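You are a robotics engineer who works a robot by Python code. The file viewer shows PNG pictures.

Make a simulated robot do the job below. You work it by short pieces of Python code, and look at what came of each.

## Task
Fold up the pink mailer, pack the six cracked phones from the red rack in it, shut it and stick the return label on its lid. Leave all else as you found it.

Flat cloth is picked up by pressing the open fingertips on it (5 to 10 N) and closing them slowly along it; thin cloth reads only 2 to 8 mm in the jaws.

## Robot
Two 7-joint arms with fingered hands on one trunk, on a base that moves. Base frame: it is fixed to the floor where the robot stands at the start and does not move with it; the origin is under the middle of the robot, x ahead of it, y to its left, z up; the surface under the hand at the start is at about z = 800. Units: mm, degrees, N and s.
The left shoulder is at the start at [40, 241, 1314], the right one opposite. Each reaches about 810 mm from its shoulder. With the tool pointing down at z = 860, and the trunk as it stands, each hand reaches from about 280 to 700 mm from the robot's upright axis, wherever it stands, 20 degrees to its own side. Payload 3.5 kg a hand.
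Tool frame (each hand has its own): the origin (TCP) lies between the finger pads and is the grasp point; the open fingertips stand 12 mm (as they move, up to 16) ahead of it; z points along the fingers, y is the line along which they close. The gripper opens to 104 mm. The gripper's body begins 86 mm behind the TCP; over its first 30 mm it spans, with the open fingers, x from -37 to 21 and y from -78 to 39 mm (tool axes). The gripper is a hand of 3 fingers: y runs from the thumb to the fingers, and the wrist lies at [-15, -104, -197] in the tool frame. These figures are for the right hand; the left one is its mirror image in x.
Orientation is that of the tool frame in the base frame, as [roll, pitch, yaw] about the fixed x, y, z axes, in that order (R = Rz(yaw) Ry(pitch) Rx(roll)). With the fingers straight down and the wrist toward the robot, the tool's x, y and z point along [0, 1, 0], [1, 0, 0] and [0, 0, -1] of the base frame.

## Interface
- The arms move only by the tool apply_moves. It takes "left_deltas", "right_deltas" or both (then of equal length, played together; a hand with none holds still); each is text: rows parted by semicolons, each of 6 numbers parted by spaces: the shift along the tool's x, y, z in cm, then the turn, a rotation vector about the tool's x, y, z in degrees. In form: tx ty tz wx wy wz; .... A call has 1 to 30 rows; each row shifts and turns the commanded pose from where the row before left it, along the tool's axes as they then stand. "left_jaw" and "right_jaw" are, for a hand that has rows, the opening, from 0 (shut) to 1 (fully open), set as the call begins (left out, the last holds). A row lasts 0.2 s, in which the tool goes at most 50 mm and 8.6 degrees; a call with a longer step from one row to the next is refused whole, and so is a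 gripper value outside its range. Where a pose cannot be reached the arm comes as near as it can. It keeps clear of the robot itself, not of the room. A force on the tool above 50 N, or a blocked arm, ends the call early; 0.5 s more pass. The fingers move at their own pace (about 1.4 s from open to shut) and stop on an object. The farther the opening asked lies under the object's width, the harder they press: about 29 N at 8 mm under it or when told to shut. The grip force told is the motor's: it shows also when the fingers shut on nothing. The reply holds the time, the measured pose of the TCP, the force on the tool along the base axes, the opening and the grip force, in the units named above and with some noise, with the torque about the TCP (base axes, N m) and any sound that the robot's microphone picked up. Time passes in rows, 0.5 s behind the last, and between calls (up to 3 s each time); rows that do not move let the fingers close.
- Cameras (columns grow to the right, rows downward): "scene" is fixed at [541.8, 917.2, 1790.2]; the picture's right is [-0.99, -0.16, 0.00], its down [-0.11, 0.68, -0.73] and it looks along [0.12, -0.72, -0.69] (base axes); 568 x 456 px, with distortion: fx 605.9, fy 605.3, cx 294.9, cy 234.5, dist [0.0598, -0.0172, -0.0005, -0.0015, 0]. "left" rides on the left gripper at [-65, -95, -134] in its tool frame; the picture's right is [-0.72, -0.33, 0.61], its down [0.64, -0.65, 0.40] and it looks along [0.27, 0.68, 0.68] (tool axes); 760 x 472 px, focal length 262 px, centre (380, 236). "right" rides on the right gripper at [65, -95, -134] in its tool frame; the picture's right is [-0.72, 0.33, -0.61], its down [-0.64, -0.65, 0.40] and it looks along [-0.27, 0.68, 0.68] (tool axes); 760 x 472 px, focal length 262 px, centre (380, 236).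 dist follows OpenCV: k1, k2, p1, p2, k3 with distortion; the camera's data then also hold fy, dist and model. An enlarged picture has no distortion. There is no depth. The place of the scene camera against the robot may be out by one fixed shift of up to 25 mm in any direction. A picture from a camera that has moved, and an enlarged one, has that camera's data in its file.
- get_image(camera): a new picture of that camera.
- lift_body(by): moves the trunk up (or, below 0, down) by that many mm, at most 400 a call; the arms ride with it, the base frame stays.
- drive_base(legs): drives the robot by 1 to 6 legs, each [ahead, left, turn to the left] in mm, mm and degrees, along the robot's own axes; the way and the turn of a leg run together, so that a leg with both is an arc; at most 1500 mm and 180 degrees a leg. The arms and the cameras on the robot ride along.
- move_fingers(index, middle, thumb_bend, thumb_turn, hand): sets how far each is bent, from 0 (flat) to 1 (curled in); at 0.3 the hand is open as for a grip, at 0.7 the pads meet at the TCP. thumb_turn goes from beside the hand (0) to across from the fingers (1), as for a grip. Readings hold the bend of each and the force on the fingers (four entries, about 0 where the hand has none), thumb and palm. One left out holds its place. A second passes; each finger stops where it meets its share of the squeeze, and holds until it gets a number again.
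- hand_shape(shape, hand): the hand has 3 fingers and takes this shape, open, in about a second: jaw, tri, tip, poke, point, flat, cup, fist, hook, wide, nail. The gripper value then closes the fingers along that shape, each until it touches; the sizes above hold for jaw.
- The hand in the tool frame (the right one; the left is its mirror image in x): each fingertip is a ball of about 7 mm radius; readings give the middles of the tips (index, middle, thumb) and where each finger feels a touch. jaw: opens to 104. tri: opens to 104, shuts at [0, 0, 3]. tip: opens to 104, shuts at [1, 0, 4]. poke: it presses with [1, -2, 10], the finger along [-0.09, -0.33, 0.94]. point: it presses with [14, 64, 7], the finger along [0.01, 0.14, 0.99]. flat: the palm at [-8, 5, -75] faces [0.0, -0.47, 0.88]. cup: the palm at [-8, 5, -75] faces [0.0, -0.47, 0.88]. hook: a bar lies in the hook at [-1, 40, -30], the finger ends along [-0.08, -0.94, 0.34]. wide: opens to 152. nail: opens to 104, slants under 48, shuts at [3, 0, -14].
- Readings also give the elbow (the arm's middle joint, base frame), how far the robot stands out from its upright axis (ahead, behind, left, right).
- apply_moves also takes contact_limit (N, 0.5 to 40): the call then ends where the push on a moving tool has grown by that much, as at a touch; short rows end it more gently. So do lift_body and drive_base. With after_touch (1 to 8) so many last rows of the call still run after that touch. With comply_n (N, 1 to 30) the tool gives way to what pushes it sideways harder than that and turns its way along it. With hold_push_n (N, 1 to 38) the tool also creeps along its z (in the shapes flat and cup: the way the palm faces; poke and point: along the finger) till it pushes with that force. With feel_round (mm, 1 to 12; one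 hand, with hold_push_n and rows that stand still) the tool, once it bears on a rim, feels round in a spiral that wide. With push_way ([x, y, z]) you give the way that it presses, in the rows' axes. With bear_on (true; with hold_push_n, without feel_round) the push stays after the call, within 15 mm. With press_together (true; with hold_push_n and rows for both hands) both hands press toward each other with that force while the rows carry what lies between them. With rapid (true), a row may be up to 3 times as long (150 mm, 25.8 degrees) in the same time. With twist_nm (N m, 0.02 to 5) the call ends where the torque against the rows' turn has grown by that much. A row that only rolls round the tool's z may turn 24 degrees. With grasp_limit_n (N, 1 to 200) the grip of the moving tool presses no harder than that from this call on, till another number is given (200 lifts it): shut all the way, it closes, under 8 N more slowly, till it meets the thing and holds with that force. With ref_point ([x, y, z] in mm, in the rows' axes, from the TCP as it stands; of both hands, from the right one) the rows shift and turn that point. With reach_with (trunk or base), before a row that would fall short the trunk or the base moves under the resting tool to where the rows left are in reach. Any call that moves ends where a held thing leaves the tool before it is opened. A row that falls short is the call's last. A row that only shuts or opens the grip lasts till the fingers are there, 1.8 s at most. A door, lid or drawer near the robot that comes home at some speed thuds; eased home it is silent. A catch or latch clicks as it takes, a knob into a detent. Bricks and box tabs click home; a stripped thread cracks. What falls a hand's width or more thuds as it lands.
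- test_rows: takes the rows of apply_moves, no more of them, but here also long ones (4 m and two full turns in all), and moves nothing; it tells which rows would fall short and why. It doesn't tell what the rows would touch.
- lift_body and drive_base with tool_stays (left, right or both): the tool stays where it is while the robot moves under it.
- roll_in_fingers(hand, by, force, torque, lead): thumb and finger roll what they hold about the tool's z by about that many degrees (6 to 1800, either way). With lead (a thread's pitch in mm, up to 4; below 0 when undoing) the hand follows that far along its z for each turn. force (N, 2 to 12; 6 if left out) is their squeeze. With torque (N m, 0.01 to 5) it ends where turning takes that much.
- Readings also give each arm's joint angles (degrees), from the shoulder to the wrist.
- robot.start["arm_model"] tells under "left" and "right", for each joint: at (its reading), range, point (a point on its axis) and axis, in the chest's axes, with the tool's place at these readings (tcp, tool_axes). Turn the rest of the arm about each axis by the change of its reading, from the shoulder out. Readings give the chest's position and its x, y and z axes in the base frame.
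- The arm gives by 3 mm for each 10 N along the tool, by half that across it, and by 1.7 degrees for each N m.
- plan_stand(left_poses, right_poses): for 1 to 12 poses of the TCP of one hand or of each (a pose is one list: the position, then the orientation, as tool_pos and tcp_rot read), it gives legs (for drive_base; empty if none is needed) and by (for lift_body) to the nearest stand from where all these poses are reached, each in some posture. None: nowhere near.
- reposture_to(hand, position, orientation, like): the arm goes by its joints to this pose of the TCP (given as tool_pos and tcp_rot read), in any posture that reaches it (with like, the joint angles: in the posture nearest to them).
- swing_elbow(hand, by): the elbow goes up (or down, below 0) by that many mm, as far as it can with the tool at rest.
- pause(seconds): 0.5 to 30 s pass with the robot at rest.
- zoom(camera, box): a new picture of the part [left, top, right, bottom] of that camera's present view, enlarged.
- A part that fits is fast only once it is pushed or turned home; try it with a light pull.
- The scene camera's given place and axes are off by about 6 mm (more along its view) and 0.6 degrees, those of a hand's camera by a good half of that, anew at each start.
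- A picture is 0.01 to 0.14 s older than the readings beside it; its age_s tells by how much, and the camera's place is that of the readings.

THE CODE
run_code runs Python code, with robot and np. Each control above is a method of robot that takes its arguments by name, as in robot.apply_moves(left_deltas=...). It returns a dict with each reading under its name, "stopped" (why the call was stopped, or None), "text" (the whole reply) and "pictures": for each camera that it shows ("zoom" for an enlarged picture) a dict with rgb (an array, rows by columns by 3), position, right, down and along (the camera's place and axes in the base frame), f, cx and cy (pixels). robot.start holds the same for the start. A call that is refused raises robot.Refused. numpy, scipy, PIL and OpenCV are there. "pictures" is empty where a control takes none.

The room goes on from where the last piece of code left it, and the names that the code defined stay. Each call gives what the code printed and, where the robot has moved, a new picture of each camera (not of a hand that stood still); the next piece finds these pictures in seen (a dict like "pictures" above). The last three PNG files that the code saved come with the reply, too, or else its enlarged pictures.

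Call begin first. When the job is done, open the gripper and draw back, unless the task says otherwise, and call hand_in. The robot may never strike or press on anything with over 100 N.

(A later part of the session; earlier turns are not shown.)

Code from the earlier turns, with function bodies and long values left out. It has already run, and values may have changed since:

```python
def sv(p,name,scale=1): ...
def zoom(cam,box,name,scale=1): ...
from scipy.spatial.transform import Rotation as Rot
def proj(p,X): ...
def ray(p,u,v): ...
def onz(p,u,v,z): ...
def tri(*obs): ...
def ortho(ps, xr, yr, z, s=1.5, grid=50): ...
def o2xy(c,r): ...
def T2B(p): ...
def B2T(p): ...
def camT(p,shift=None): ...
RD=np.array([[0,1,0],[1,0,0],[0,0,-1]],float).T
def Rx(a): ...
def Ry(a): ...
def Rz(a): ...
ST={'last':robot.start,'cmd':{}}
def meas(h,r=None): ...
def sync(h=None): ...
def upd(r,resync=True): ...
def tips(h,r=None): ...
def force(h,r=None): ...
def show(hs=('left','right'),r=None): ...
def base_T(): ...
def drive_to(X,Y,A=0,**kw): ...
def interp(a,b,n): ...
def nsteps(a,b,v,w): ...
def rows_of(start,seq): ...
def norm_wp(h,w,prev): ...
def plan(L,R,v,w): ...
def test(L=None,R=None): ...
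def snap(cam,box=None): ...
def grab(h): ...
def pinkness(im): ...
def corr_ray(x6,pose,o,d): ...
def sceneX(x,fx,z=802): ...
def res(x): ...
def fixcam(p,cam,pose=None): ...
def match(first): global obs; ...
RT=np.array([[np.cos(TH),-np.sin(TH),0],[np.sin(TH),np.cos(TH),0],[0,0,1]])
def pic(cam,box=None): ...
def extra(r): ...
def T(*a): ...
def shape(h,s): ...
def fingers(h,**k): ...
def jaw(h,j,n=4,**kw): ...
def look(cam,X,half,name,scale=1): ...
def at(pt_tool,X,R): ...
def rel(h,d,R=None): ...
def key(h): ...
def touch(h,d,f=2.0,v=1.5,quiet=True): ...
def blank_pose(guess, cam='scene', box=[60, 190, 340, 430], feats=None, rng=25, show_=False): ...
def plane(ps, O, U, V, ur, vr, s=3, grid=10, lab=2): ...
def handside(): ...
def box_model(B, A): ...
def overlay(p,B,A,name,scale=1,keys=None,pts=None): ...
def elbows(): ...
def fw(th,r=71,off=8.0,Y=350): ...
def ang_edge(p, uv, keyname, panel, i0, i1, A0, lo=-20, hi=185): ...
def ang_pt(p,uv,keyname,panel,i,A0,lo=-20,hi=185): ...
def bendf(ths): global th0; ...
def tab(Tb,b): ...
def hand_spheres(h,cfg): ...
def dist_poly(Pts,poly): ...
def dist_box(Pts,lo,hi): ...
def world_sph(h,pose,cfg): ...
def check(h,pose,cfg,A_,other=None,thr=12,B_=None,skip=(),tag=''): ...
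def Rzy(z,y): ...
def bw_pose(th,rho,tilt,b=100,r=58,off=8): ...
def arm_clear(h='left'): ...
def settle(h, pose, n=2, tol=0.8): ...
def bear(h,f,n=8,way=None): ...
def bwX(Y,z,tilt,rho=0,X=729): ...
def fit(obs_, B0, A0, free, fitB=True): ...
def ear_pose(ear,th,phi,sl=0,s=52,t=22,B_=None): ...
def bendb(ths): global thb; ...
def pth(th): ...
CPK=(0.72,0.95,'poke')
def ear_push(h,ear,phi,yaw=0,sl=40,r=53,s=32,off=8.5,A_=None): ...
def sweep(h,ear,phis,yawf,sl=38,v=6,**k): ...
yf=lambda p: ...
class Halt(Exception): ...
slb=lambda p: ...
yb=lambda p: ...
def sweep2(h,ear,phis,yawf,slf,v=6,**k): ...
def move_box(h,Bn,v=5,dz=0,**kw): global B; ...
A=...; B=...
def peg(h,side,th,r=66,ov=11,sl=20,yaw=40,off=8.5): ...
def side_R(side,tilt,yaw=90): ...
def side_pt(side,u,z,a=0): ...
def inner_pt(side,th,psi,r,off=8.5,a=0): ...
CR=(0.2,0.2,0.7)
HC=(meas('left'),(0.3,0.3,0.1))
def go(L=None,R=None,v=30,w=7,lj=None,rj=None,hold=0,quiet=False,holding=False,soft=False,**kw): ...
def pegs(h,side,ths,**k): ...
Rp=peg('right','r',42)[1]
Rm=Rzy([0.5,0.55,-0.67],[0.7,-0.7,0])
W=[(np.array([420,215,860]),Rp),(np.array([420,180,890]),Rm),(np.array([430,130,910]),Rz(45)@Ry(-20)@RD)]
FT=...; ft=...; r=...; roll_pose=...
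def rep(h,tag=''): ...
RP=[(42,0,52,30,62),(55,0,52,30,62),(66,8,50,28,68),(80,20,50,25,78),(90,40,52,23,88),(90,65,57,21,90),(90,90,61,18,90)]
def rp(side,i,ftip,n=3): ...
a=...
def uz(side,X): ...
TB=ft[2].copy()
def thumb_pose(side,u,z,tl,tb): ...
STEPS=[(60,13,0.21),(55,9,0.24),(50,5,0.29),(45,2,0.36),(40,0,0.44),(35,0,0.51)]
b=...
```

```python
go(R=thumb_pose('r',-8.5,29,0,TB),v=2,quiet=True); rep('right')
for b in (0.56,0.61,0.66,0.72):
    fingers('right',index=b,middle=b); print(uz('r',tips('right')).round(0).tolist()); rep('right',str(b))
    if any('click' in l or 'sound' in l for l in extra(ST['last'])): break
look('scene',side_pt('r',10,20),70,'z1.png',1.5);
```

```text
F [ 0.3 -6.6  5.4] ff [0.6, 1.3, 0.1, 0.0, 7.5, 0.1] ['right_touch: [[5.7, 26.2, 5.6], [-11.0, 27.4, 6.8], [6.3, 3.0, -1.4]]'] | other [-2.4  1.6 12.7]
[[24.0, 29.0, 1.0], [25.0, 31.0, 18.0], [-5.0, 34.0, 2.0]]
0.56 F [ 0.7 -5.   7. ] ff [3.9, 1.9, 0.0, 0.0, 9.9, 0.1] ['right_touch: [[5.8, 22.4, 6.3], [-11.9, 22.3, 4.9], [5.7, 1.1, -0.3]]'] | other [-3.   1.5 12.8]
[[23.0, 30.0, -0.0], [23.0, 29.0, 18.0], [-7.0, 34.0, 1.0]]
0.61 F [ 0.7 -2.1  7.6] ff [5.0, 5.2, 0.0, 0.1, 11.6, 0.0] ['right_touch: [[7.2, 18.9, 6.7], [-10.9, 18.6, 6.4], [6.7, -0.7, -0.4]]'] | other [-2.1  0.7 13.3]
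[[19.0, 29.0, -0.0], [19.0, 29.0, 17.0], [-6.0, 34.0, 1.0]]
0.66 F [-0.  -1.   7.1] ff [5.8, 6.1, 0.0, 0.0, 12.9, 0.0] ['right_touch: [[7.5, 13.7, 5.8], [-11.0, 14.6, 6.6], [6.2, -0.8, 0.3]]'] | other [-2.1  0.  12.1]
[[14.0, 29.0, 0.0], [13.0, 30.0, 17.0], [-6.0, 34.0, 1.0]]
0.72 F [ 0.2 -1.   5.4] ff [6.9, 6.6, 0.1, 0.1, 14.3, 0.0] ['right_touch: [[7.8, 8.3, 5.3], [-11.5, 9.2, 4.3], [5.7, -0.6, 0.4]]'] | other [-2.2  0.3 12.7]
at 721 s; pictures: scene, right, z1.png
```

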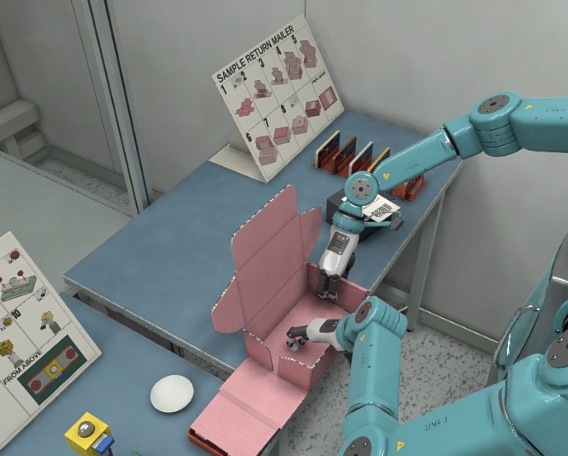

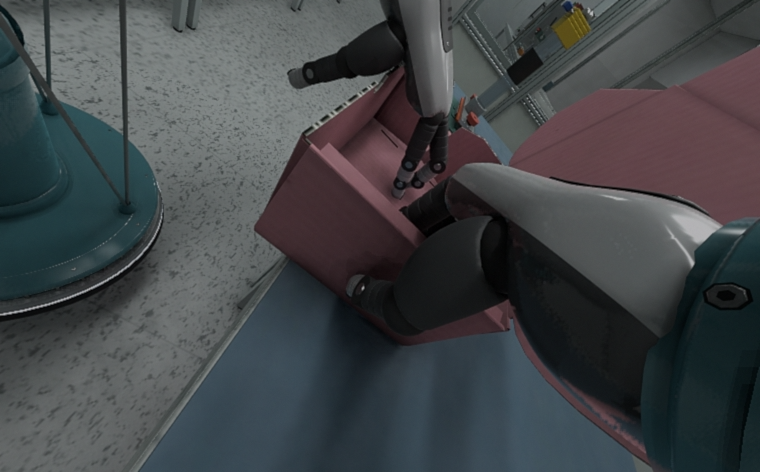

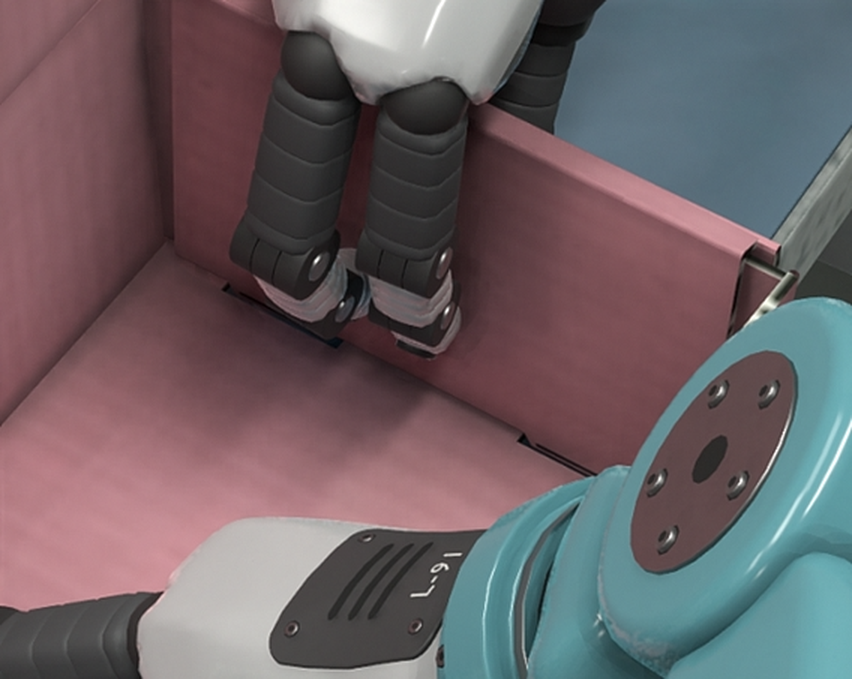

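```python
print([k for k in ST['last'].keys() if k not in robot.start]); print(ST['last']['text'][-400:])
for b in (0.66,0.6,0.52):
    fingers('right',index=b,middle=b); print(uz('r',tips('right')).round(0).tolist()); rep('right',str(b))
go(R=thumb_pose('r',-13,29,0,TB),v=2,hold=2,quiet=True); rep('right')
look('scene',side_pt('r',10,20),70,'z1.png',1.5);
```

```text
['left_mean force', 'left_still pressing with', 'left_touch', 'right_mean force', 'right_touch']
], [-11.5, 9.2, 4.3], [5.7, -0.6, 0.4]]
right_joint angles: [67.4, 26.2, -98.1, 62.8, -63.3, 41.5, 108.3]
right_elbow: [337.9, -81.5, 1170.4]
trunk travel left (down, up): [-392.0, 362.0]
robot x, y, heading: [191.0, 355.0, -21.2]
stands out: [544.0, 240.0, 378.0, 417.0]
chest position: [211.4, 344.1, 1296.7]
chest axes: [[0.9287, -0.3653, -0.0644], [0.366, 0.9306, 0.0], [0.0599, -0.0236, 0.9979]]
[[14.0, 29.0, 2.0], [14.0, 28.0, 19.0], [-6.0, 34.0, 2.0]]
0.66 F [-0.9 -1.1  5.7] ff [5.6, 5.3, 0.1, 0.0, 12.8, 0.1] ['right_touch: [[5.2, 9.9, 4.7], [-12.2, 9.5, 6.8], [5.1, 0.1, 0.1]]'] | other [-2.1 -0.7 12.1]
[[19.0, 27.0, 1.0], [18.0, 25.0, 18.0], [-5.0, 31.0, 2.0]]
0.6 F [-0.1 -0.7  0.7] ff [0.1, 0.0, 0.0, 0.0, 1.8, 0.0] ['right_touch: [-, -, [4.6, -0.3, 1.8]]'] | other [-2.7 -1.2 12.7]
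[[31.0, 28.0, 1.0], [30.0, 28.0, 17.0], [-5.0, 31.0, 2.0]]
0.52 F [ 0.6 -2.1  0.3] ff [0.0, 0.1, 0.0, 0.0, 1.8, 0.1] ['right_touch: [-, -, [4.8, 0.0, 1.1]]'] | other [-2.5  0.7 12.6]
 F [-0.   0.5 -0.4] ff [0.0, 0.0, 0.1, 0.0, 0.0, 0.0] [] | other [-2.3 -0.2 11.9]
at 726 s; pictures: scene, right, z1.png
```

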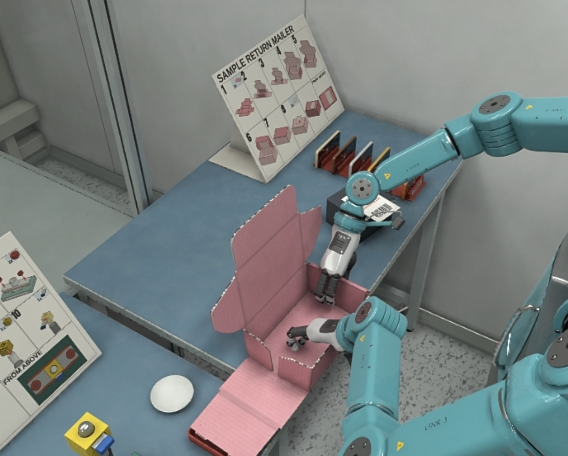

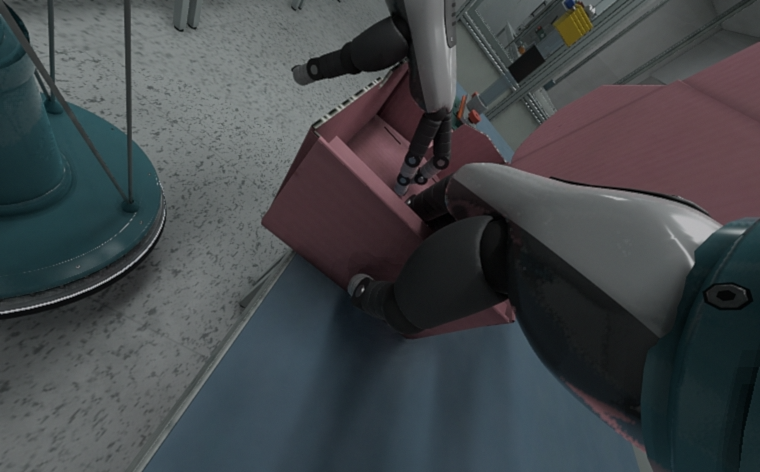

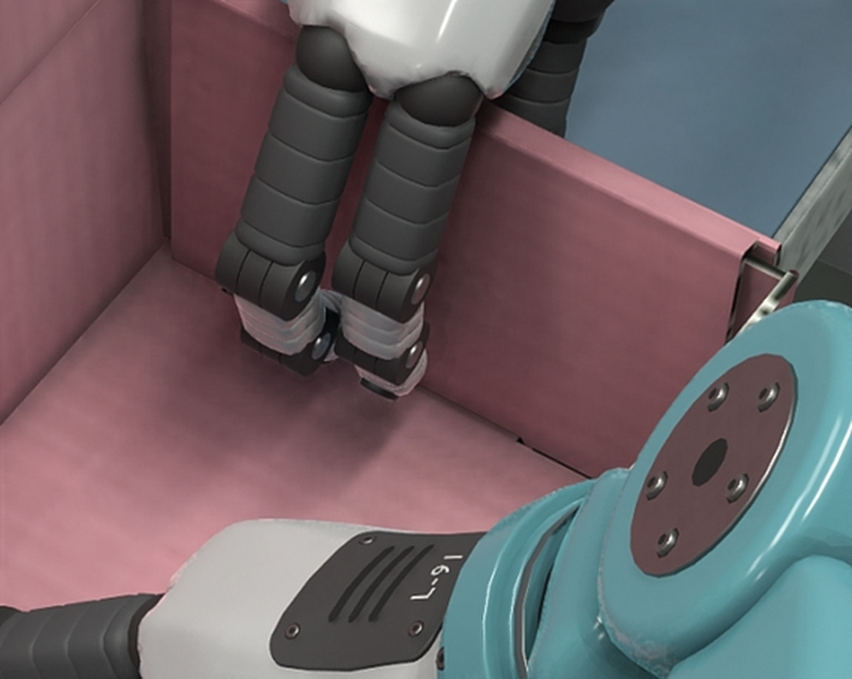

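```python
A.update({'sr':90,'ir':180})
go(R=thumb_pose('r',-14,110,0,TB),v=10,quiet=True)
go(R=(np.array([480,230,930]),Rz(50)@Ry(-10)@RD),v=15,quiet=True)
sync('left'); go(L=rel('left',[0,0,14]),v=4,quiet=True); go(L=rel('left',[0,0,90]),v=15,quiet=True)
go(L=(np.array([525,455,905]),Rz(-45)@RD),v=15,quiet=True); arm_clear()
look('left',side_pt('r',7,5),55,'z1.png',1.4); look('scene',side_pt('r',10,20),60,'z2.png',1.5);
```

```text
left elbow [ 308.  763. 1130.] wrist [ 470.  538. 1095.] {}
at 736 s; pictures: scene, right, left, z1.png, z2.png
```

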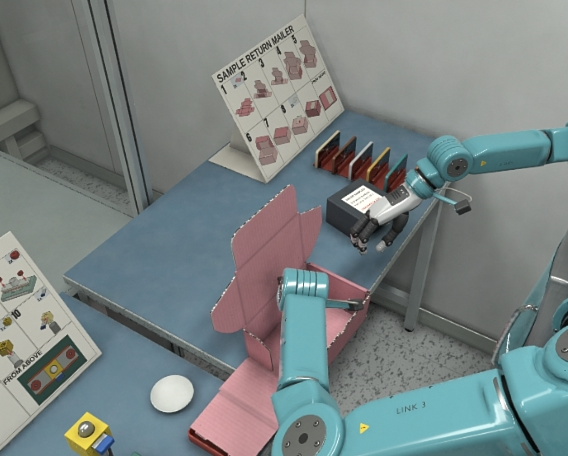

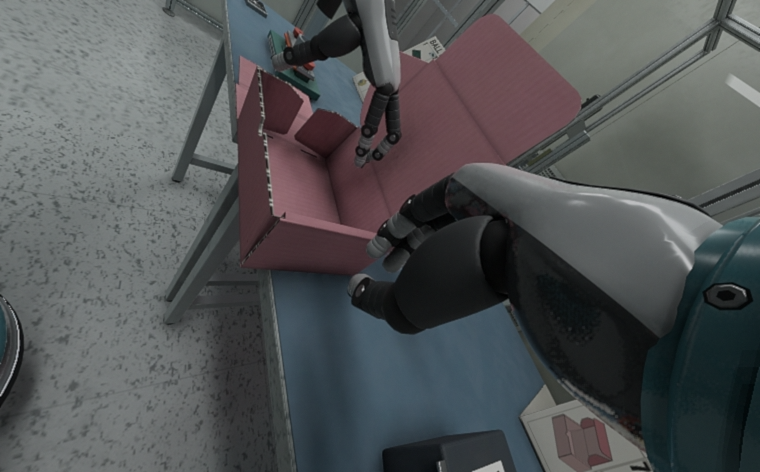

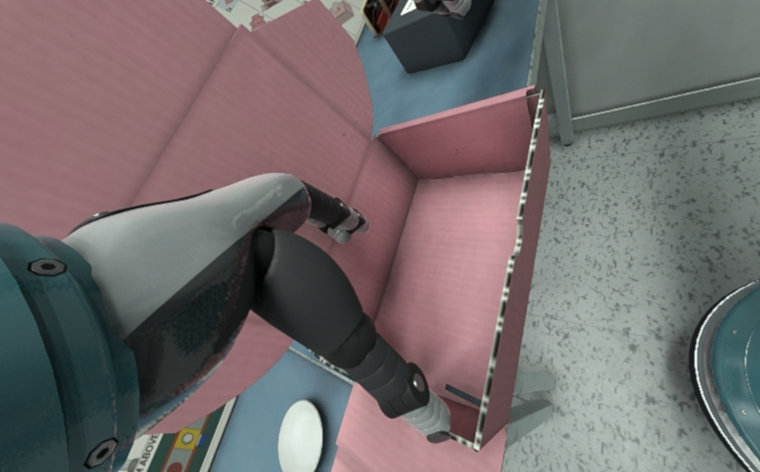

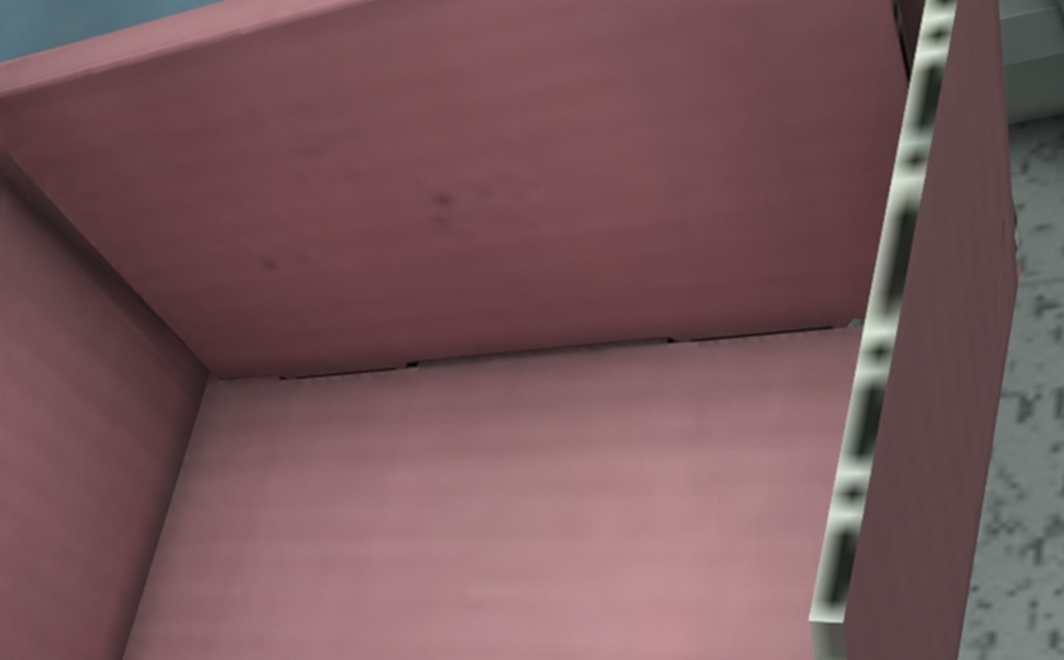

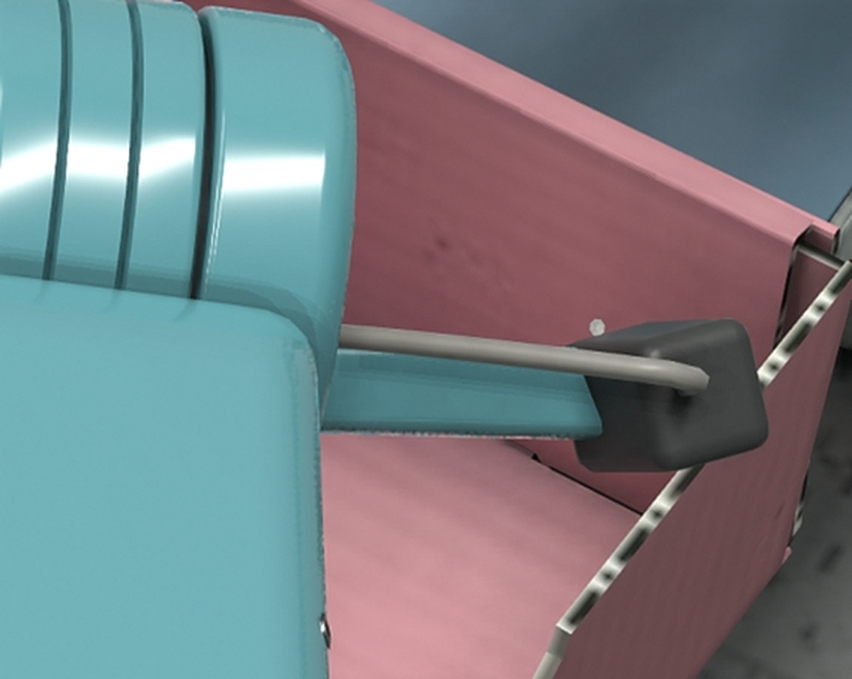

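```python
pl=pic('left'); pr=pic('right')
B,A=fit([(pl,1,418,179,'base',1),(pl,1,541,91,'f',1),(pl,1,477,449,'f',2),(pl,1,239,26,'lid',1),(pl,1,375,138,'b',1),(pr,1,243,266,'base',0),(pr,1,274,217,'f',1),(pr,1,257,69,'f',2),(pr,1,327,157,'base',2),(pr,1,241,57,'il',1)],B,A,['b','lid','f'])
go(L=(np.array([430,520,940]),Rz(-30)@RD),v=20,quiet=True)
shape('right','jaw'); jaw('right',0.45,5)
G=at([0,0,3],side_pt('r',3,55,12),side_R('r',0))
go(R=(G[0]+[0,0,70],G[1]),v=15,quiet=True); settle('right',ST['cmd']['right']); go(R=G,v=10,quiet=True)
jaw('right',0.2,4); go(R=(None,None),rj=0.0,grasp_limit_n=12,hold=6)
move_box('right',[B[0]+1,330,0])
go(R=(None,None),rj=0.4,hold=5,quiet=True); go(R=rel('right',[0,0,70]),v=15,quiet=True)
go(R=(np.array([470,180,940]),Rz(30)@RD),v=20,quiet=True)
go(L=(np.array([440,440,940]),Rz(-20)@RD),v=20,quiet=True)
drive_to(45,330,0,tool_stays='both')
pl=pic('left'); pr=pic('right'); ps=pic('scene',[170,140,460,400])
overlay(ps,B,A,'z1.png',1.8); overlay(pr,B,A,'z2.png',1.3);
```

```text
B [533.4 410.8  -2.2] {'b': 88.6, 'lid': -5.6, 'f': 84.0} res [3.7 0.9 1.4 1.3 2.3 1.  1.9 4.  4.6 2.4]
R p [541.7 306.5 858.8] z [ 0. -0. -1.] y [0.04 1.   0.  ] F [1.2 0.6 1. ] w 2.1 gf 11.9 ff [9.4, 3.4, 0.0, 0.0, 12.7, 0.0]
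  stop: None ['right_touch: [[7.3, 4.0, 5.0], [-12.3, 3.1, 3.7], [0.0, -6.2, 3.0]]']
R p [548.1 226.1 858.2] z [ 0.  0. -1.] y [-0.  1.  0.] F [ 0.4  0.6 -0.6] w 2.1 gf 11.9 ff [9.9, 3.5, 0.0, 0.1, 13.1, 0.0]
  stop: None ['right_touch: [[6.3, 2.9, 4.4], [-12.4, 4.0, 2.2], [0.1, -6.5, 3.4]]']
base [ 46.85 325.42   0.25] None []
at 763 s; pictures: scene, right, left, z1.png, z2.png
```

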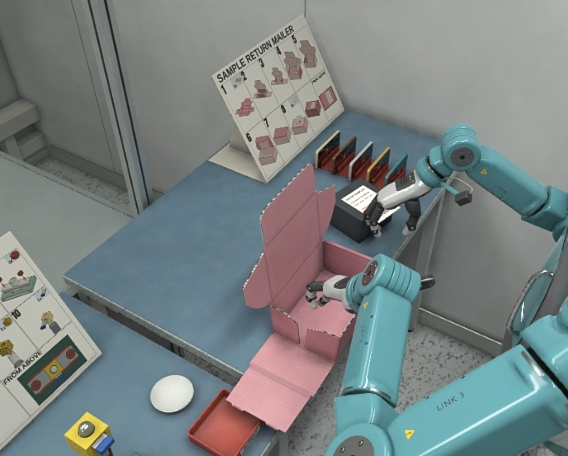

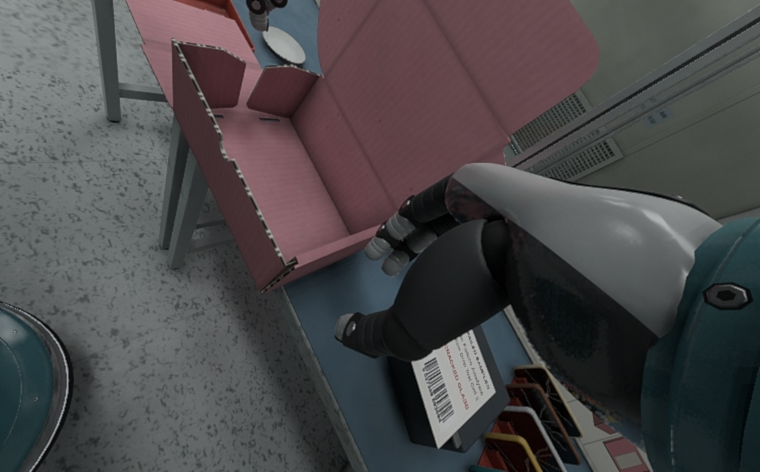

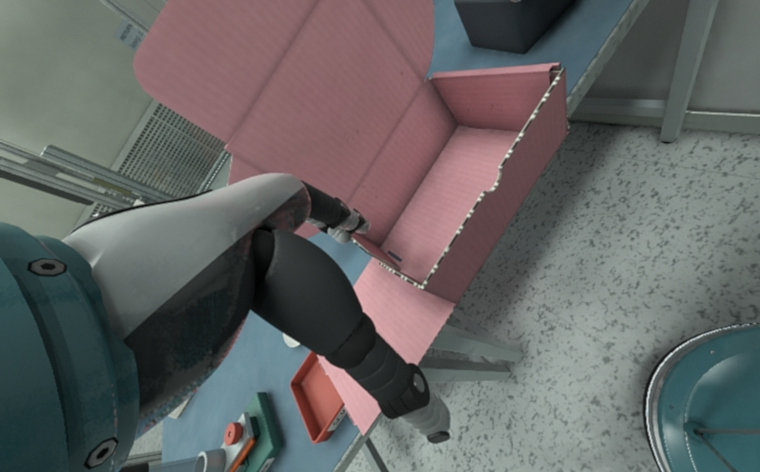

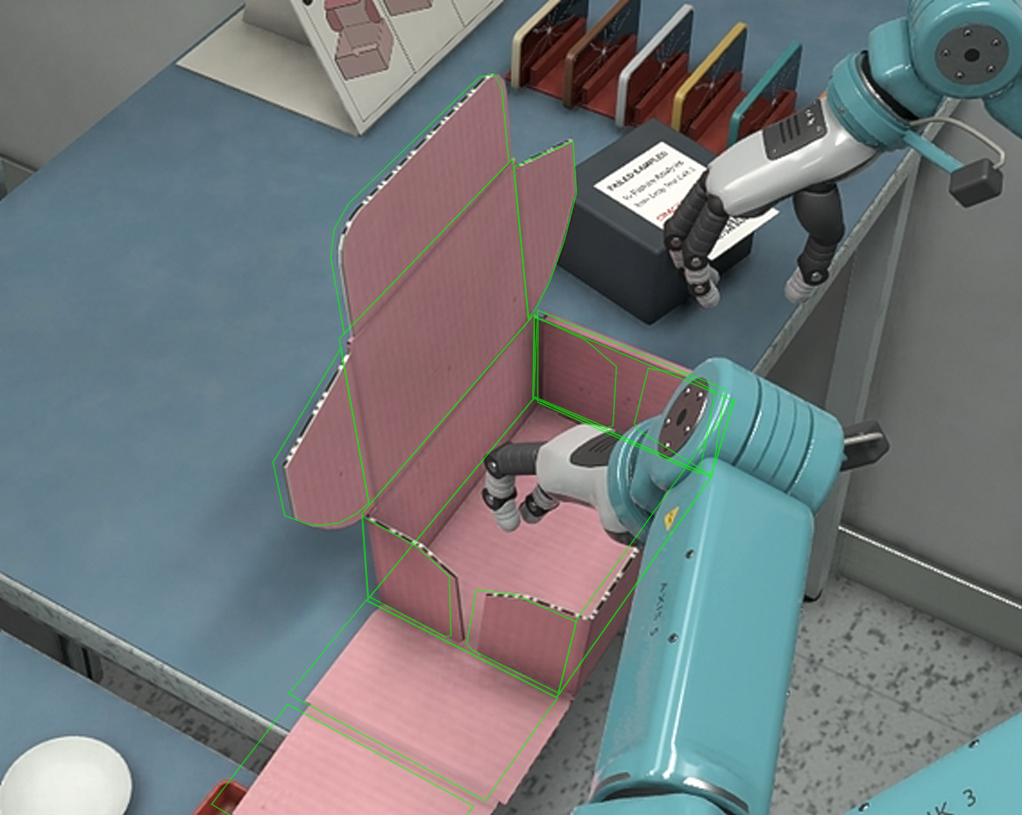

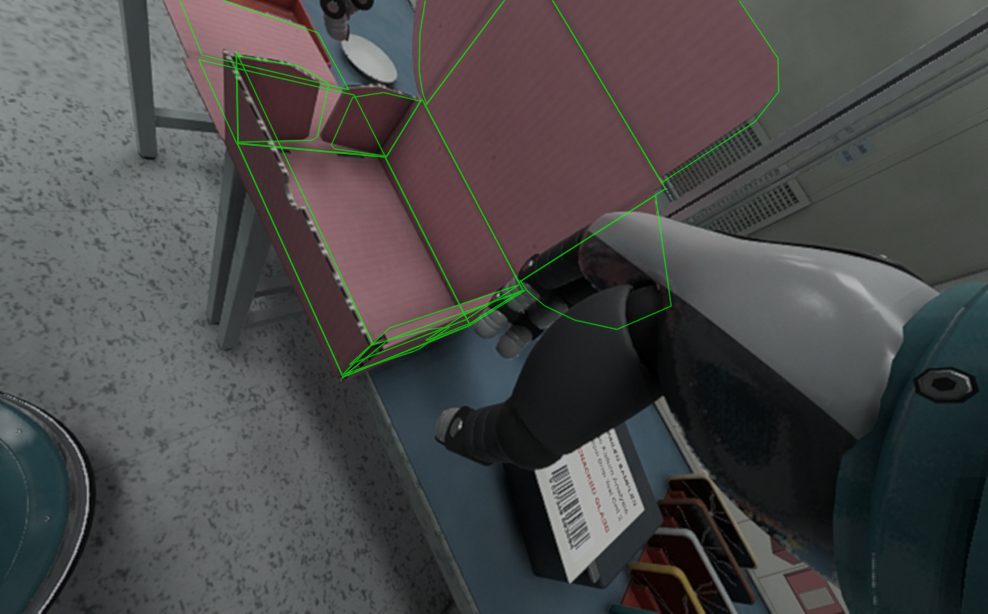

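```python
B,A=fit([(ps,1.8,305,700,'sl',2),(ps,1.8,503,805,'sl',1),(ps,1.8,570,698,'base',3),(ps,1.8,377,606,'base',2),(ps,1.8,591,617,'f',2),(ps,1.8,368,518,'b',2),(ps,1.8,285,466,'dl',5),(ps,1.8,571,141,'dr',5),(ps,1.8,485,594,'fl',3),(ps,1.8,457,577,'bl',3),(pl,1,455,304,'base',3),(pl,1,423,287,'f',2),(pl,1,562,68,'f',1),(pl,1,568,130,'base',0),(pl,1,361,435,'il',1),(pr,1,173,41,'f',2),(pr,1,262,291,'base',0)],B,A,['b','lid','f','fl','bl'])
HR=at([0,59,3.5],np.array([B[0],B[1],809])+Rz(B[2])@[4,-36,0],Rz(B[2])@Ry(3)@RD); HC=(HR,(0.3,0.3,0.1))
check('right',HR,(0.3,0.3,0.1),A,thr=15,tag='HR')
for th in (-3,0,20,45,70,88):
    ps_=peg('left','l',th); check('left',ps_,CPK,{**A,'sl':max(th,0)},HC,thr=10,tag='peg %d w%s'%(th,(ps_[0]+ps_[1]@[15,-104,-197]).round(0)))
Rp=peg('left','l',0)[1]; RmL=Rzy([0.5,-0.55,-0.67],[0.7,0.7,0])
p0=peg('left','l',-3,ov=-25,off=9); p1=peg('left','l',-3,off=9)
WL=[(np.array([420,520,910]),Rz(-30)@Ry(-15)@RD),(np.array([415,520,890]),RmL),(p0[0]+[-12,0,70],Rp),p0]
r=test(L=WL+[peg('left','l',th) for th in (0,45,88)])
```

```text
B [529.2 329.1   1.5] {'b': 86.6, 'lid': -2.7, 'f': 85.4, 'fl': 85.0, 'bl': 88.1} res [2.7 0.6 1.  0.6 2.5 0.4 1.9 0.3 0.4 0.2 1.9 0.7 2.1 1.4 4.9 1.4 1.8]
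HR ind/base 0; mid/base -0; thu/f -3; ind/table 2; mid/table 2
peg -3 w[335. 583. 956.] ind/sl 7; thu/sl 8
peg 0 w[335. 583. 959.] ind/sl 3; ind/il 9
peg 20 w[335. 582. 982.] ind/sl 5; thu/sl 6; thu/il 7
peg 45 w[ 335.  570. 1008.] ind/sl 7; thu/sl 4; thu/il -1
peg 70 w[ 336.  548. 1027.] ind/sl 7; thu/sl 9; thu/il 4
peg 88 w[ 336.  528. 1033.] ind/fl 9; ind/sl 6
every row is in reach
left fingertips at the last pose, as now bent (base frame): [[589.0, 261.0, 808.0], [571.0, 257.0, 809.0], [605.0, 223.0, 940.0]]
at 763 s; pictures: scene
```

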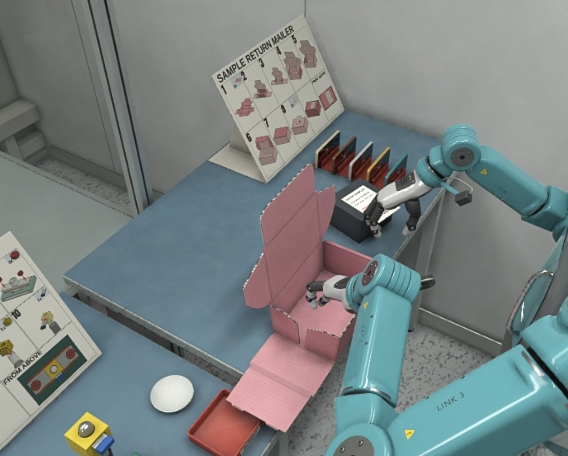

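```python
shape('left','poke'); go(L=WL[:2],v=15,quiet=True)
shape('right','jaw'); jaw('right',1.0,3); fingers('right',thumb_bend=0.1)
go(R=[(HR[0]+[0,0,120],HR[1]),(HR[0]+[0,0,10],HR[1])],v=15,quiet=True); bear('right',13); show('right'); HC=(meas('right'),(0.3,0.3,0.1))
go(L=WL[2:],v=15,quiet=True); settle('left',p0); print(tips('left')[0])
go(L=p1,v=4,contact_limit=3); print(tips('left')[0])
pegs('left','l',[0,5,10,15,20]); pegs('left','l',[28,36,45]); pegs('left','l',[53,61,70]); pegs('left','l',[77,84,88]); pegs('left','l',[90,92])
ps=pic('scene',[200,190,420,400]); a=overlay(ps,B,{**A,'sl':90},None,1.3)
pegs('left','l',[84,72,60,50,42])
go(L=peg('left','l',42,ov=-30),v=8,quiet=True)
ps=pic('scene',[200,190,420,400]); b=overlay(ps,B,{**A,'sl':55},None,1.3); sv(np.hstack([a,b]),'z1.png')
```

```text
R p [471.2 190.8 940.6] z [-0.    0.01 -1.  ] y [ 0.88  0.47 -0.  ] F [ 0.2 -0.   0.1] w 117.4 gf 0.0 ff [0.1, 0.0, 0.0, 0.0, 0.0, 0.1]
  stop: None ['right hand out of reach, approached as far as the arm can: row 1 (row 1: joint 5, 7 at its end (1 is at the shoulder); short by 4.0 mm and 1.0 degrees)']
Traceback (most recent call last):
  File "code78", line 4, in <module>
    go(R=[(HR[0]+[0,0,120],HR[1]),(HR[0]+[0,0,10],HR[1])],v=15,quiet=True); bear('right',13); show('right'); HC=(meas('right'),(0.3,0.3,0.1))
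    ~~^^^^^^^^^^^^^^^^^^^^^^^^^^^^^^^^^^^^^^^^^^^^^^^^^^^^^^^^^^^^^^^^^^^^
  File "code67", line 28, in go
    if not soft: raise Halt(bad)
                 ^^^^^^^^^^^^^^^
Halt: off right 153.1 mm 26.5 deg
at 773 s; pictures: scene, right, left
```

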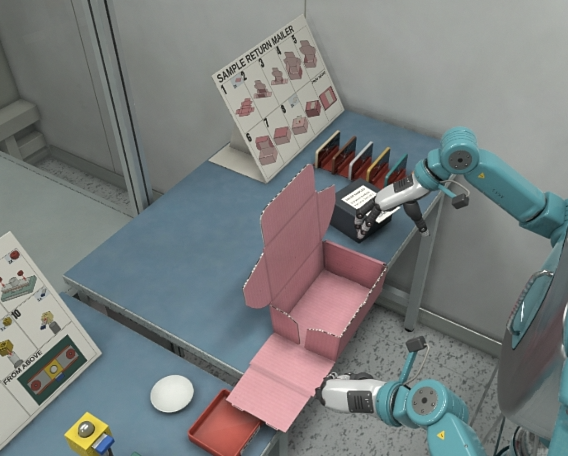

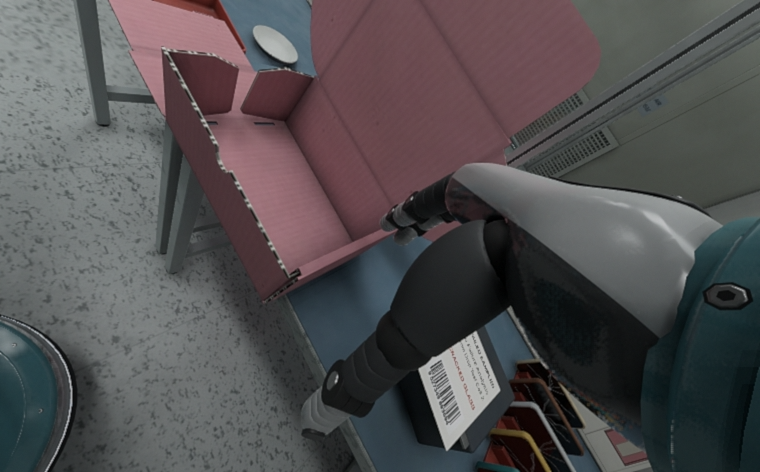

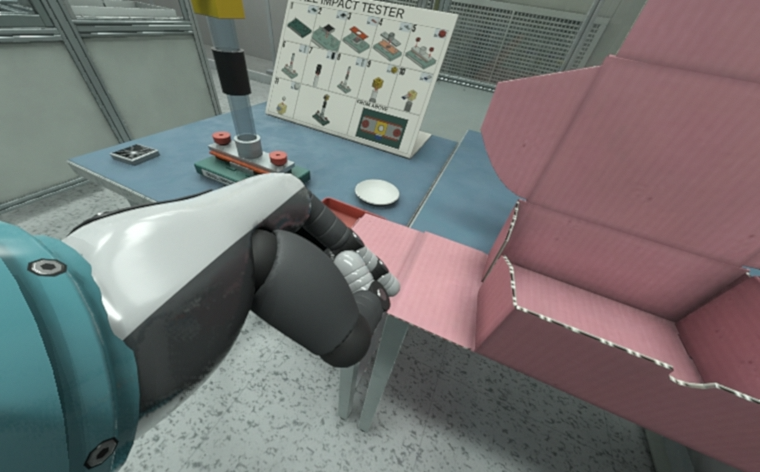

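```python
def repost(h,pose,like):
    r=upd(robot.reposture_to(hand=h,position=[float(x) for x in T2B(pose[0])],orientation=[float(x) for x in Rot.from_matrix(RT@pose[1]).as_euler('xyz',degrees=True)],like=like)); print(h,r[h+'_joint angles'],r['stopped'],extra(r)); return r
LIKE=[13,8,-15,115,0,-85,15]
print(ST['last']['right_joint angles'],ST['last']['left_joint angles'])
drive_to(-150,330,0)
repost('right',(np.array([290,150,970]),RD),LIKE)
drive_to(45,330,0); show()
```

```text
[10.6, 7.8, -13.0, 120.3, -163.3, 88.3, 172.8] [-13.4, 41.6, -34.8, 124.9, -29.6, -50.3, 128.7]
base [-153.46  335.7     0.25] None []
right [17.1, 18.2, -21.0, 123.1, 6.9, -94.4, 27.2] None []
base [ 45.83 327.7    0.85] None []
L p [416.  520.7 890.1] z [ 0.5  -0.55 -0.67] y [ 0.72  0.69 -0.02] F [-0.  -0.2 -0.7] w 0.2 gf 0.1 ff [0.0, 0.0, 0.0, 0.0, 0.1, 0.0]
R p [494.4 147.5 969.8] z [ 0. -0. -1.] y [1.   0.01 0.  ] F [-0.6  0.7  0.1] w 118.4 gf 0.2 ff [0.0, 0.0, 0.1, 0.0, 0.0, 0.1]
at 782 s; pictures: scene, right
```

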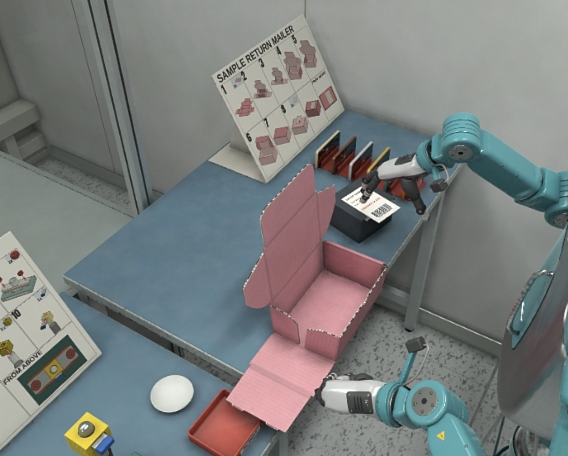

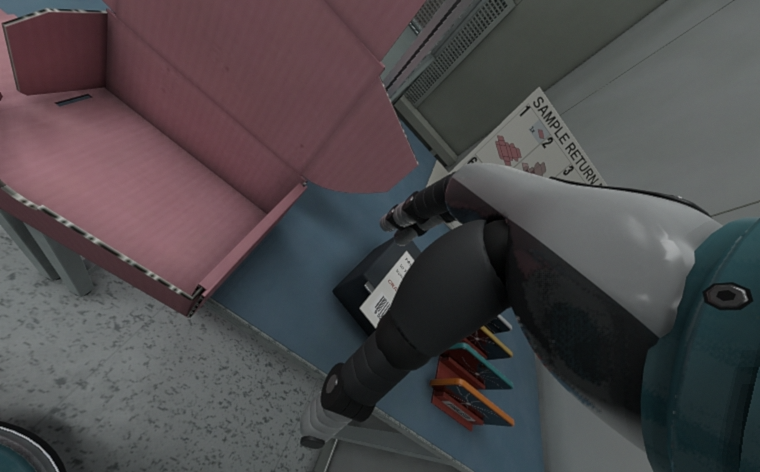

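```python
go(R=[(HR[0]+[0,0,120],HR[1]),(HR[0]+[0,0,10],HR[1])],v=15,quiet=True); bear('right',13); show('right'); HC=(meas('right'),(0.3,0.3,0.1))
go(L=WL[2:],v=15,quiet=True); settle('left',p0); print(tips('left')[0])
go(L=p1,v=4,contact_limit=3); print(tips('left')[0])
pegs('left','l',[0,5,10,15,20]); pegs('left','l',[28,36,45]); pegs('left','l',[53,61,70]); pegs('left','l',[77,84,88]); pegs('left','l',[90,92])
ps=pic('scene',[200,190,420,400]); a=overlay(ps,B,{**A,'sl':90},None,1.3)
pegs('left','l',[84,72,60,50,42])
go(L=peg('left','l',42,ov=-30),v=8,quiet=True)
ps=pic('scene',[200,190,420,400]); b=overlay(ps,B,{**A,'sl':55},None,1.3); sv(np.hstack([a,b]),'z1.png')
```

```text
R p [473.4 293.2 814.9] z [-0.02  0.   -1.  ] y [ 1.    0.02 -0.02] F [-4.2 -1.6 13.6] w 118.0 gf 6.8 ff [0.1, 11.7, 0.0, 0.0, 1.5, 0.0]
  stop: None ['right_still pressing with: 13', 'right_touch: [-, [-10.2, 61.1, 11.3], [8.2, -23.0, -67.6]]']
[429.37 499.32 789.24]
L p [463.2 501.3 788.7] z [ 0.74 -0.58 -0.34] y [-0.27  0.21 -0.94] F [-0.6 -0.  -0.2] w 0.2 gf 0.0 ff [0.1, 0.1, 0.0, 0.0, 0.0, 0.0]
  stop: None ['right_still pressing with: 13', 'right_touch: [-, [-9.8, 61.6, 11.0], [9.0, -23.1, -68.5]]']
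[466.92 500.8  787.64]
l 20 [ 1.1 -0.4 -2.9] [2.0, 0.1, 0.1, 0.0, 0.1, 0.1] ['left_touch: [[-1.1, -5.2, 1.5], -, -]']
l 45 [ 0.8  0.5 -2.5] [1.8, 0.0, 0.1, 0.1, 0.1, 0.0] ['left_touch: [[0.7, -10.6, 1.1], -, -]']
l 70 [-0.4  1.  -1.9] [1.7, 0.0, 0.0, 0.1, 0.0, 0.1] ['left_touch: [[1.6, -7.7, 7.0], -, -]']
l 88 [ 0.8  1.6 -0.8] [1.9, 0.0, 0.0, 0.0, 0.1, 0.0] ['left_touch: [[2.8, -7.0, 7.0], -, -]']
l 92 [ 0.3  3.9 -0.3] [3.7, 0.0, 0.1, 0.0, 0.1, 0.0] ['left_touch: [[2.2, -6.6, 6.9], -, -]']
l 42 [-1.2 -0.5  0.6] [0.0, 0.1, 0.0, 0.1, 0.0, 0.0] []
at 812 s; pictures: scene, right, left, z1.png
```

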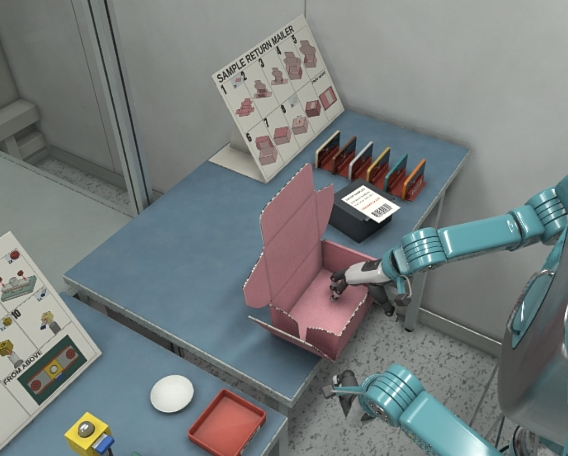

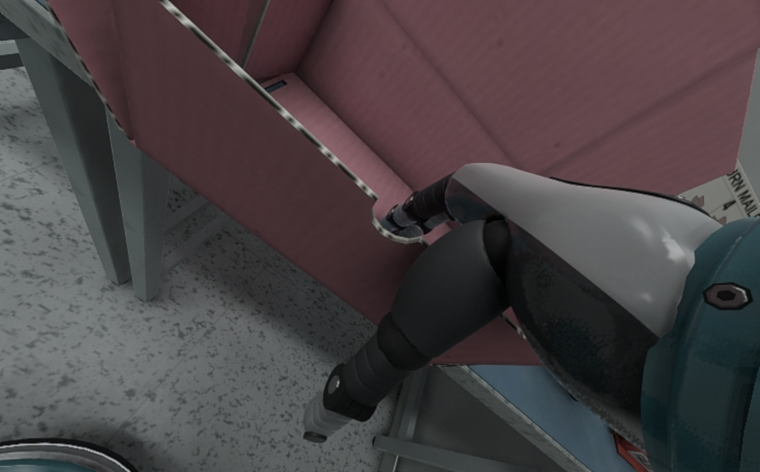

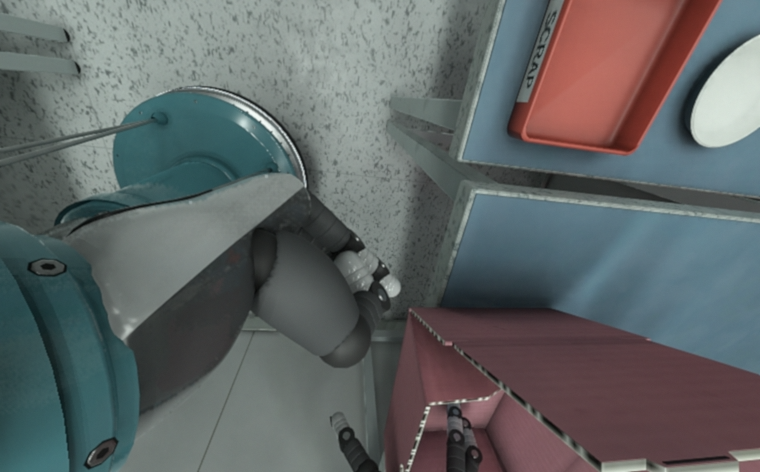

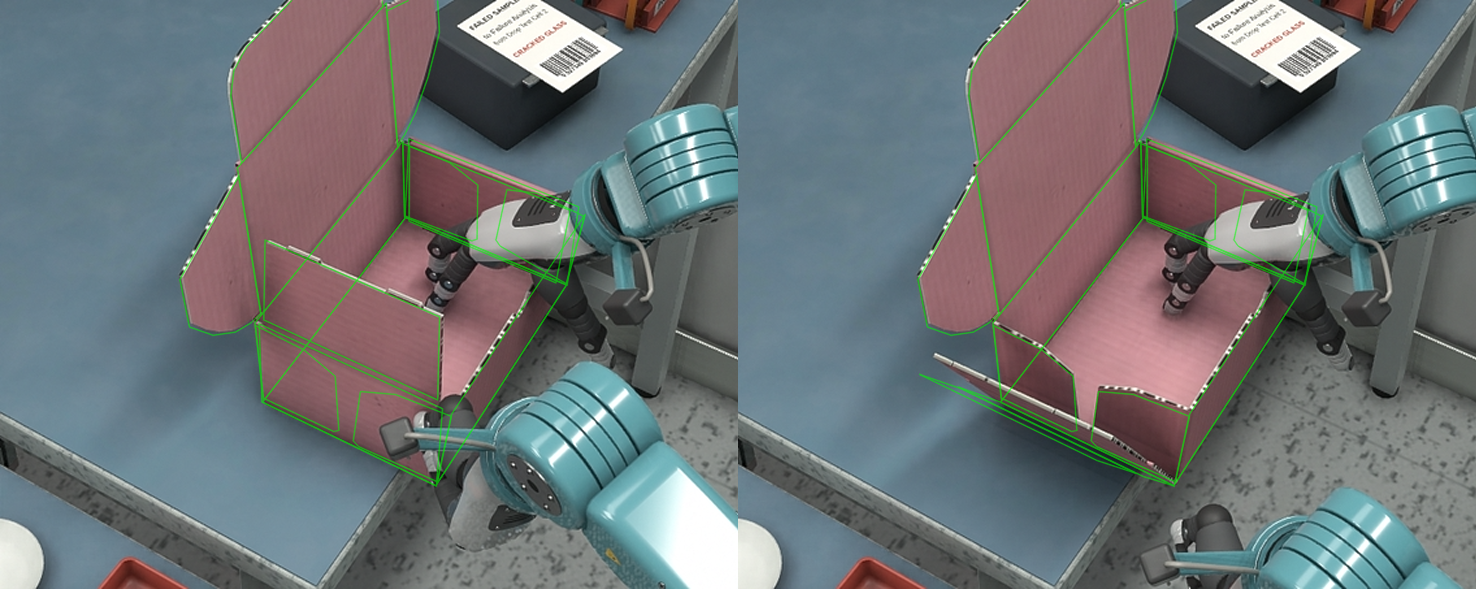

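```python
A['sl']=59
W=[(np.array([420,530,860]),Rp),(np.array([420,560,890]),RmL),(np.array([425,615,910]),Rz(-45)@Ry(-20)@RD)]
go(L=W,v=15,quiet=True); arm_clear()
shape('left','jaw'); fingers('left',index=0.2,middle=0.21,thumb_bend=0.7); upd(robot.pause(seconds=1.0),False); print(ST['last']['left_fingertips'],ST['last']['left_bend'])
ftl=np.array(ST['last']['left_fingertips']); FTL=(ftl[0]+ftl[1])/2; TBL=ftl[2].copy()
RP=[(45,0,52,30,62),(57,0,52,30,62),(66,8,50,28,68),(80,20,50,25,78),(90,40,52,23,88),(90,65,57,21,90),(90,90,61,18,90)]
for th,psi,r_,tl,yw in RP:
    ps_=roll_pose('l',th,psi,r_,tl,yw,FTL); check('left',ps_,CR,{**A,'sl':max(th,59),'il':psi},HC,thr=20,tag='%d/%d w%s'%(th,psi,(ps_[0]+ps_[1]@[15,-104,-197]).round(0)))
r=test(L=[roll_pose('l',*w,FTL) for w in RP]+[at([0,-8,3],side_pt('l',-8,30),side_R('l',0))])
assert 'every row' in r['text']
go(L=roll_pose('l',*RP[0],FTL),v=10,quiet=True); settle('left',ST['cmd']['left']); arm_clear()
for i in range(1,7):
    go(L=rp('l',i,FTL),v=6,w=3,hold=2,quiet=True); rep('left',str(RP[i][:2])); arm_clear()
print(uz('l',tips('left')))
overlay(pic('left'),B,{**A,'sl':90,'il':90},'z2.png',1.3);
```

```text
left elbow [ 124.  860. 1223.] wrist [ 318.  742. 1060.] {}
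[[-7.0, 68.6, -0.9], [11.2, 74.6, 1.2], [-5.6, -6.8, 1.9]] [0.23, 0.21, 0.7, 0.98]
45/0 w[412. 769. 980.] 
57/0 w[ 412.  747. 1000.] ind/il 1; mid/il 1
66/8 w[ 438.  728. 1023.] ind/il -3; mid/il -0
80/20 w[ 482.  690. 1047.] ind/il 1; mid/il -1
90/40 w[ 526.  646. 1051.] ind/il 4; mid/il -1
90/65 w[ 535.  620. 1045.] thu/sl 15; ind/il 4; mid/il 1; thu/il 17
90/90 w[ 535.  599. 1033.] thu/fl 3; thu/bl 7; thu/sl 1; ind/il 4; mid/il 3; thu/il 14
every row is in reach
left fingertips at the last pose, as now bent (base frame): [[621.0, 147.0, 836.0], [635.0, 134.0, 834.0], [648.0, 217.0, 832.0]]
left elbow [ 175.  804. 1129.] wrist [411. 769. 981.] {}
(57, 0) F [1.4 0.1 0. ] ff [0.1, 0.0, 0.1, 0.1, 0.0, 0.0] [] | other [-3.5 -0.7 13.5]
left elbow [ 176.  807. 1136.] wrist [ 413.  746. 1001.] {}
(66, 8) F [0.5 0.2 0.3] ff [0.1, 0.0, 0.0, 0.0, 0.0, 0.0] [] | other [-2.2 -0.4 12.5]
left elbow [ 198.  804. 1144.] wrist [ 437.  728. 1023.] {}
(80, 20) F [-0.7  0.3  0.5] ff [0.0, 0.5, 0.0, 0.1, 0.1, 0.0] ['left_touch: [-, [6.8, 79.1, 8.6], -]'] | other [-2.8  0.2 13.4]
left elbow [ 239.  787. 1146.] wrist [ 481.  689. 1048.] {}
(90, 40) F [0.7 1.  0.5] ff [0.1, 1.6, 0.0, 0.1, 0.1, 0.1] ['left_touch: [-, [9.4, 78.8, 9.1], -]'] | other [-2.1 -1.3 13.5]
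left elbow [ 282.  744. 1142.] wrist [ 524.  647. 1051.] {}
(90, 65) F [-0.9  0.4  1.5] ff [0.0, 1.6, 0.1, 0.0, 0.0, 0.0] ['left_touch: [-, [9.2, 79.7, 7.5], -]'] | other [-2.6  0.5 13.3]
left elbow [ 291.  724. 1137.] wrist [ 533.  621. 1044.] {}
(90, 90) F [-0.3  0.7  1.7] ff [0.0, 1.2, 0.0, 0.0, 0.1, 0.1] ['left_touch: [-, [10.9, 76.4, 6.2], -]'] | other [-2.1  0.4 12.5]
left elbow [ 299.  711. 1139.] wrist [ 533.  599. 1034.] {}
[[ 65.75 104.05 -10.98]
 [ 70.73 101.87   8.64]
 [ -8.02  72.52  -9.82]]
at 841 s; pictures: scene, left, z2.png
```

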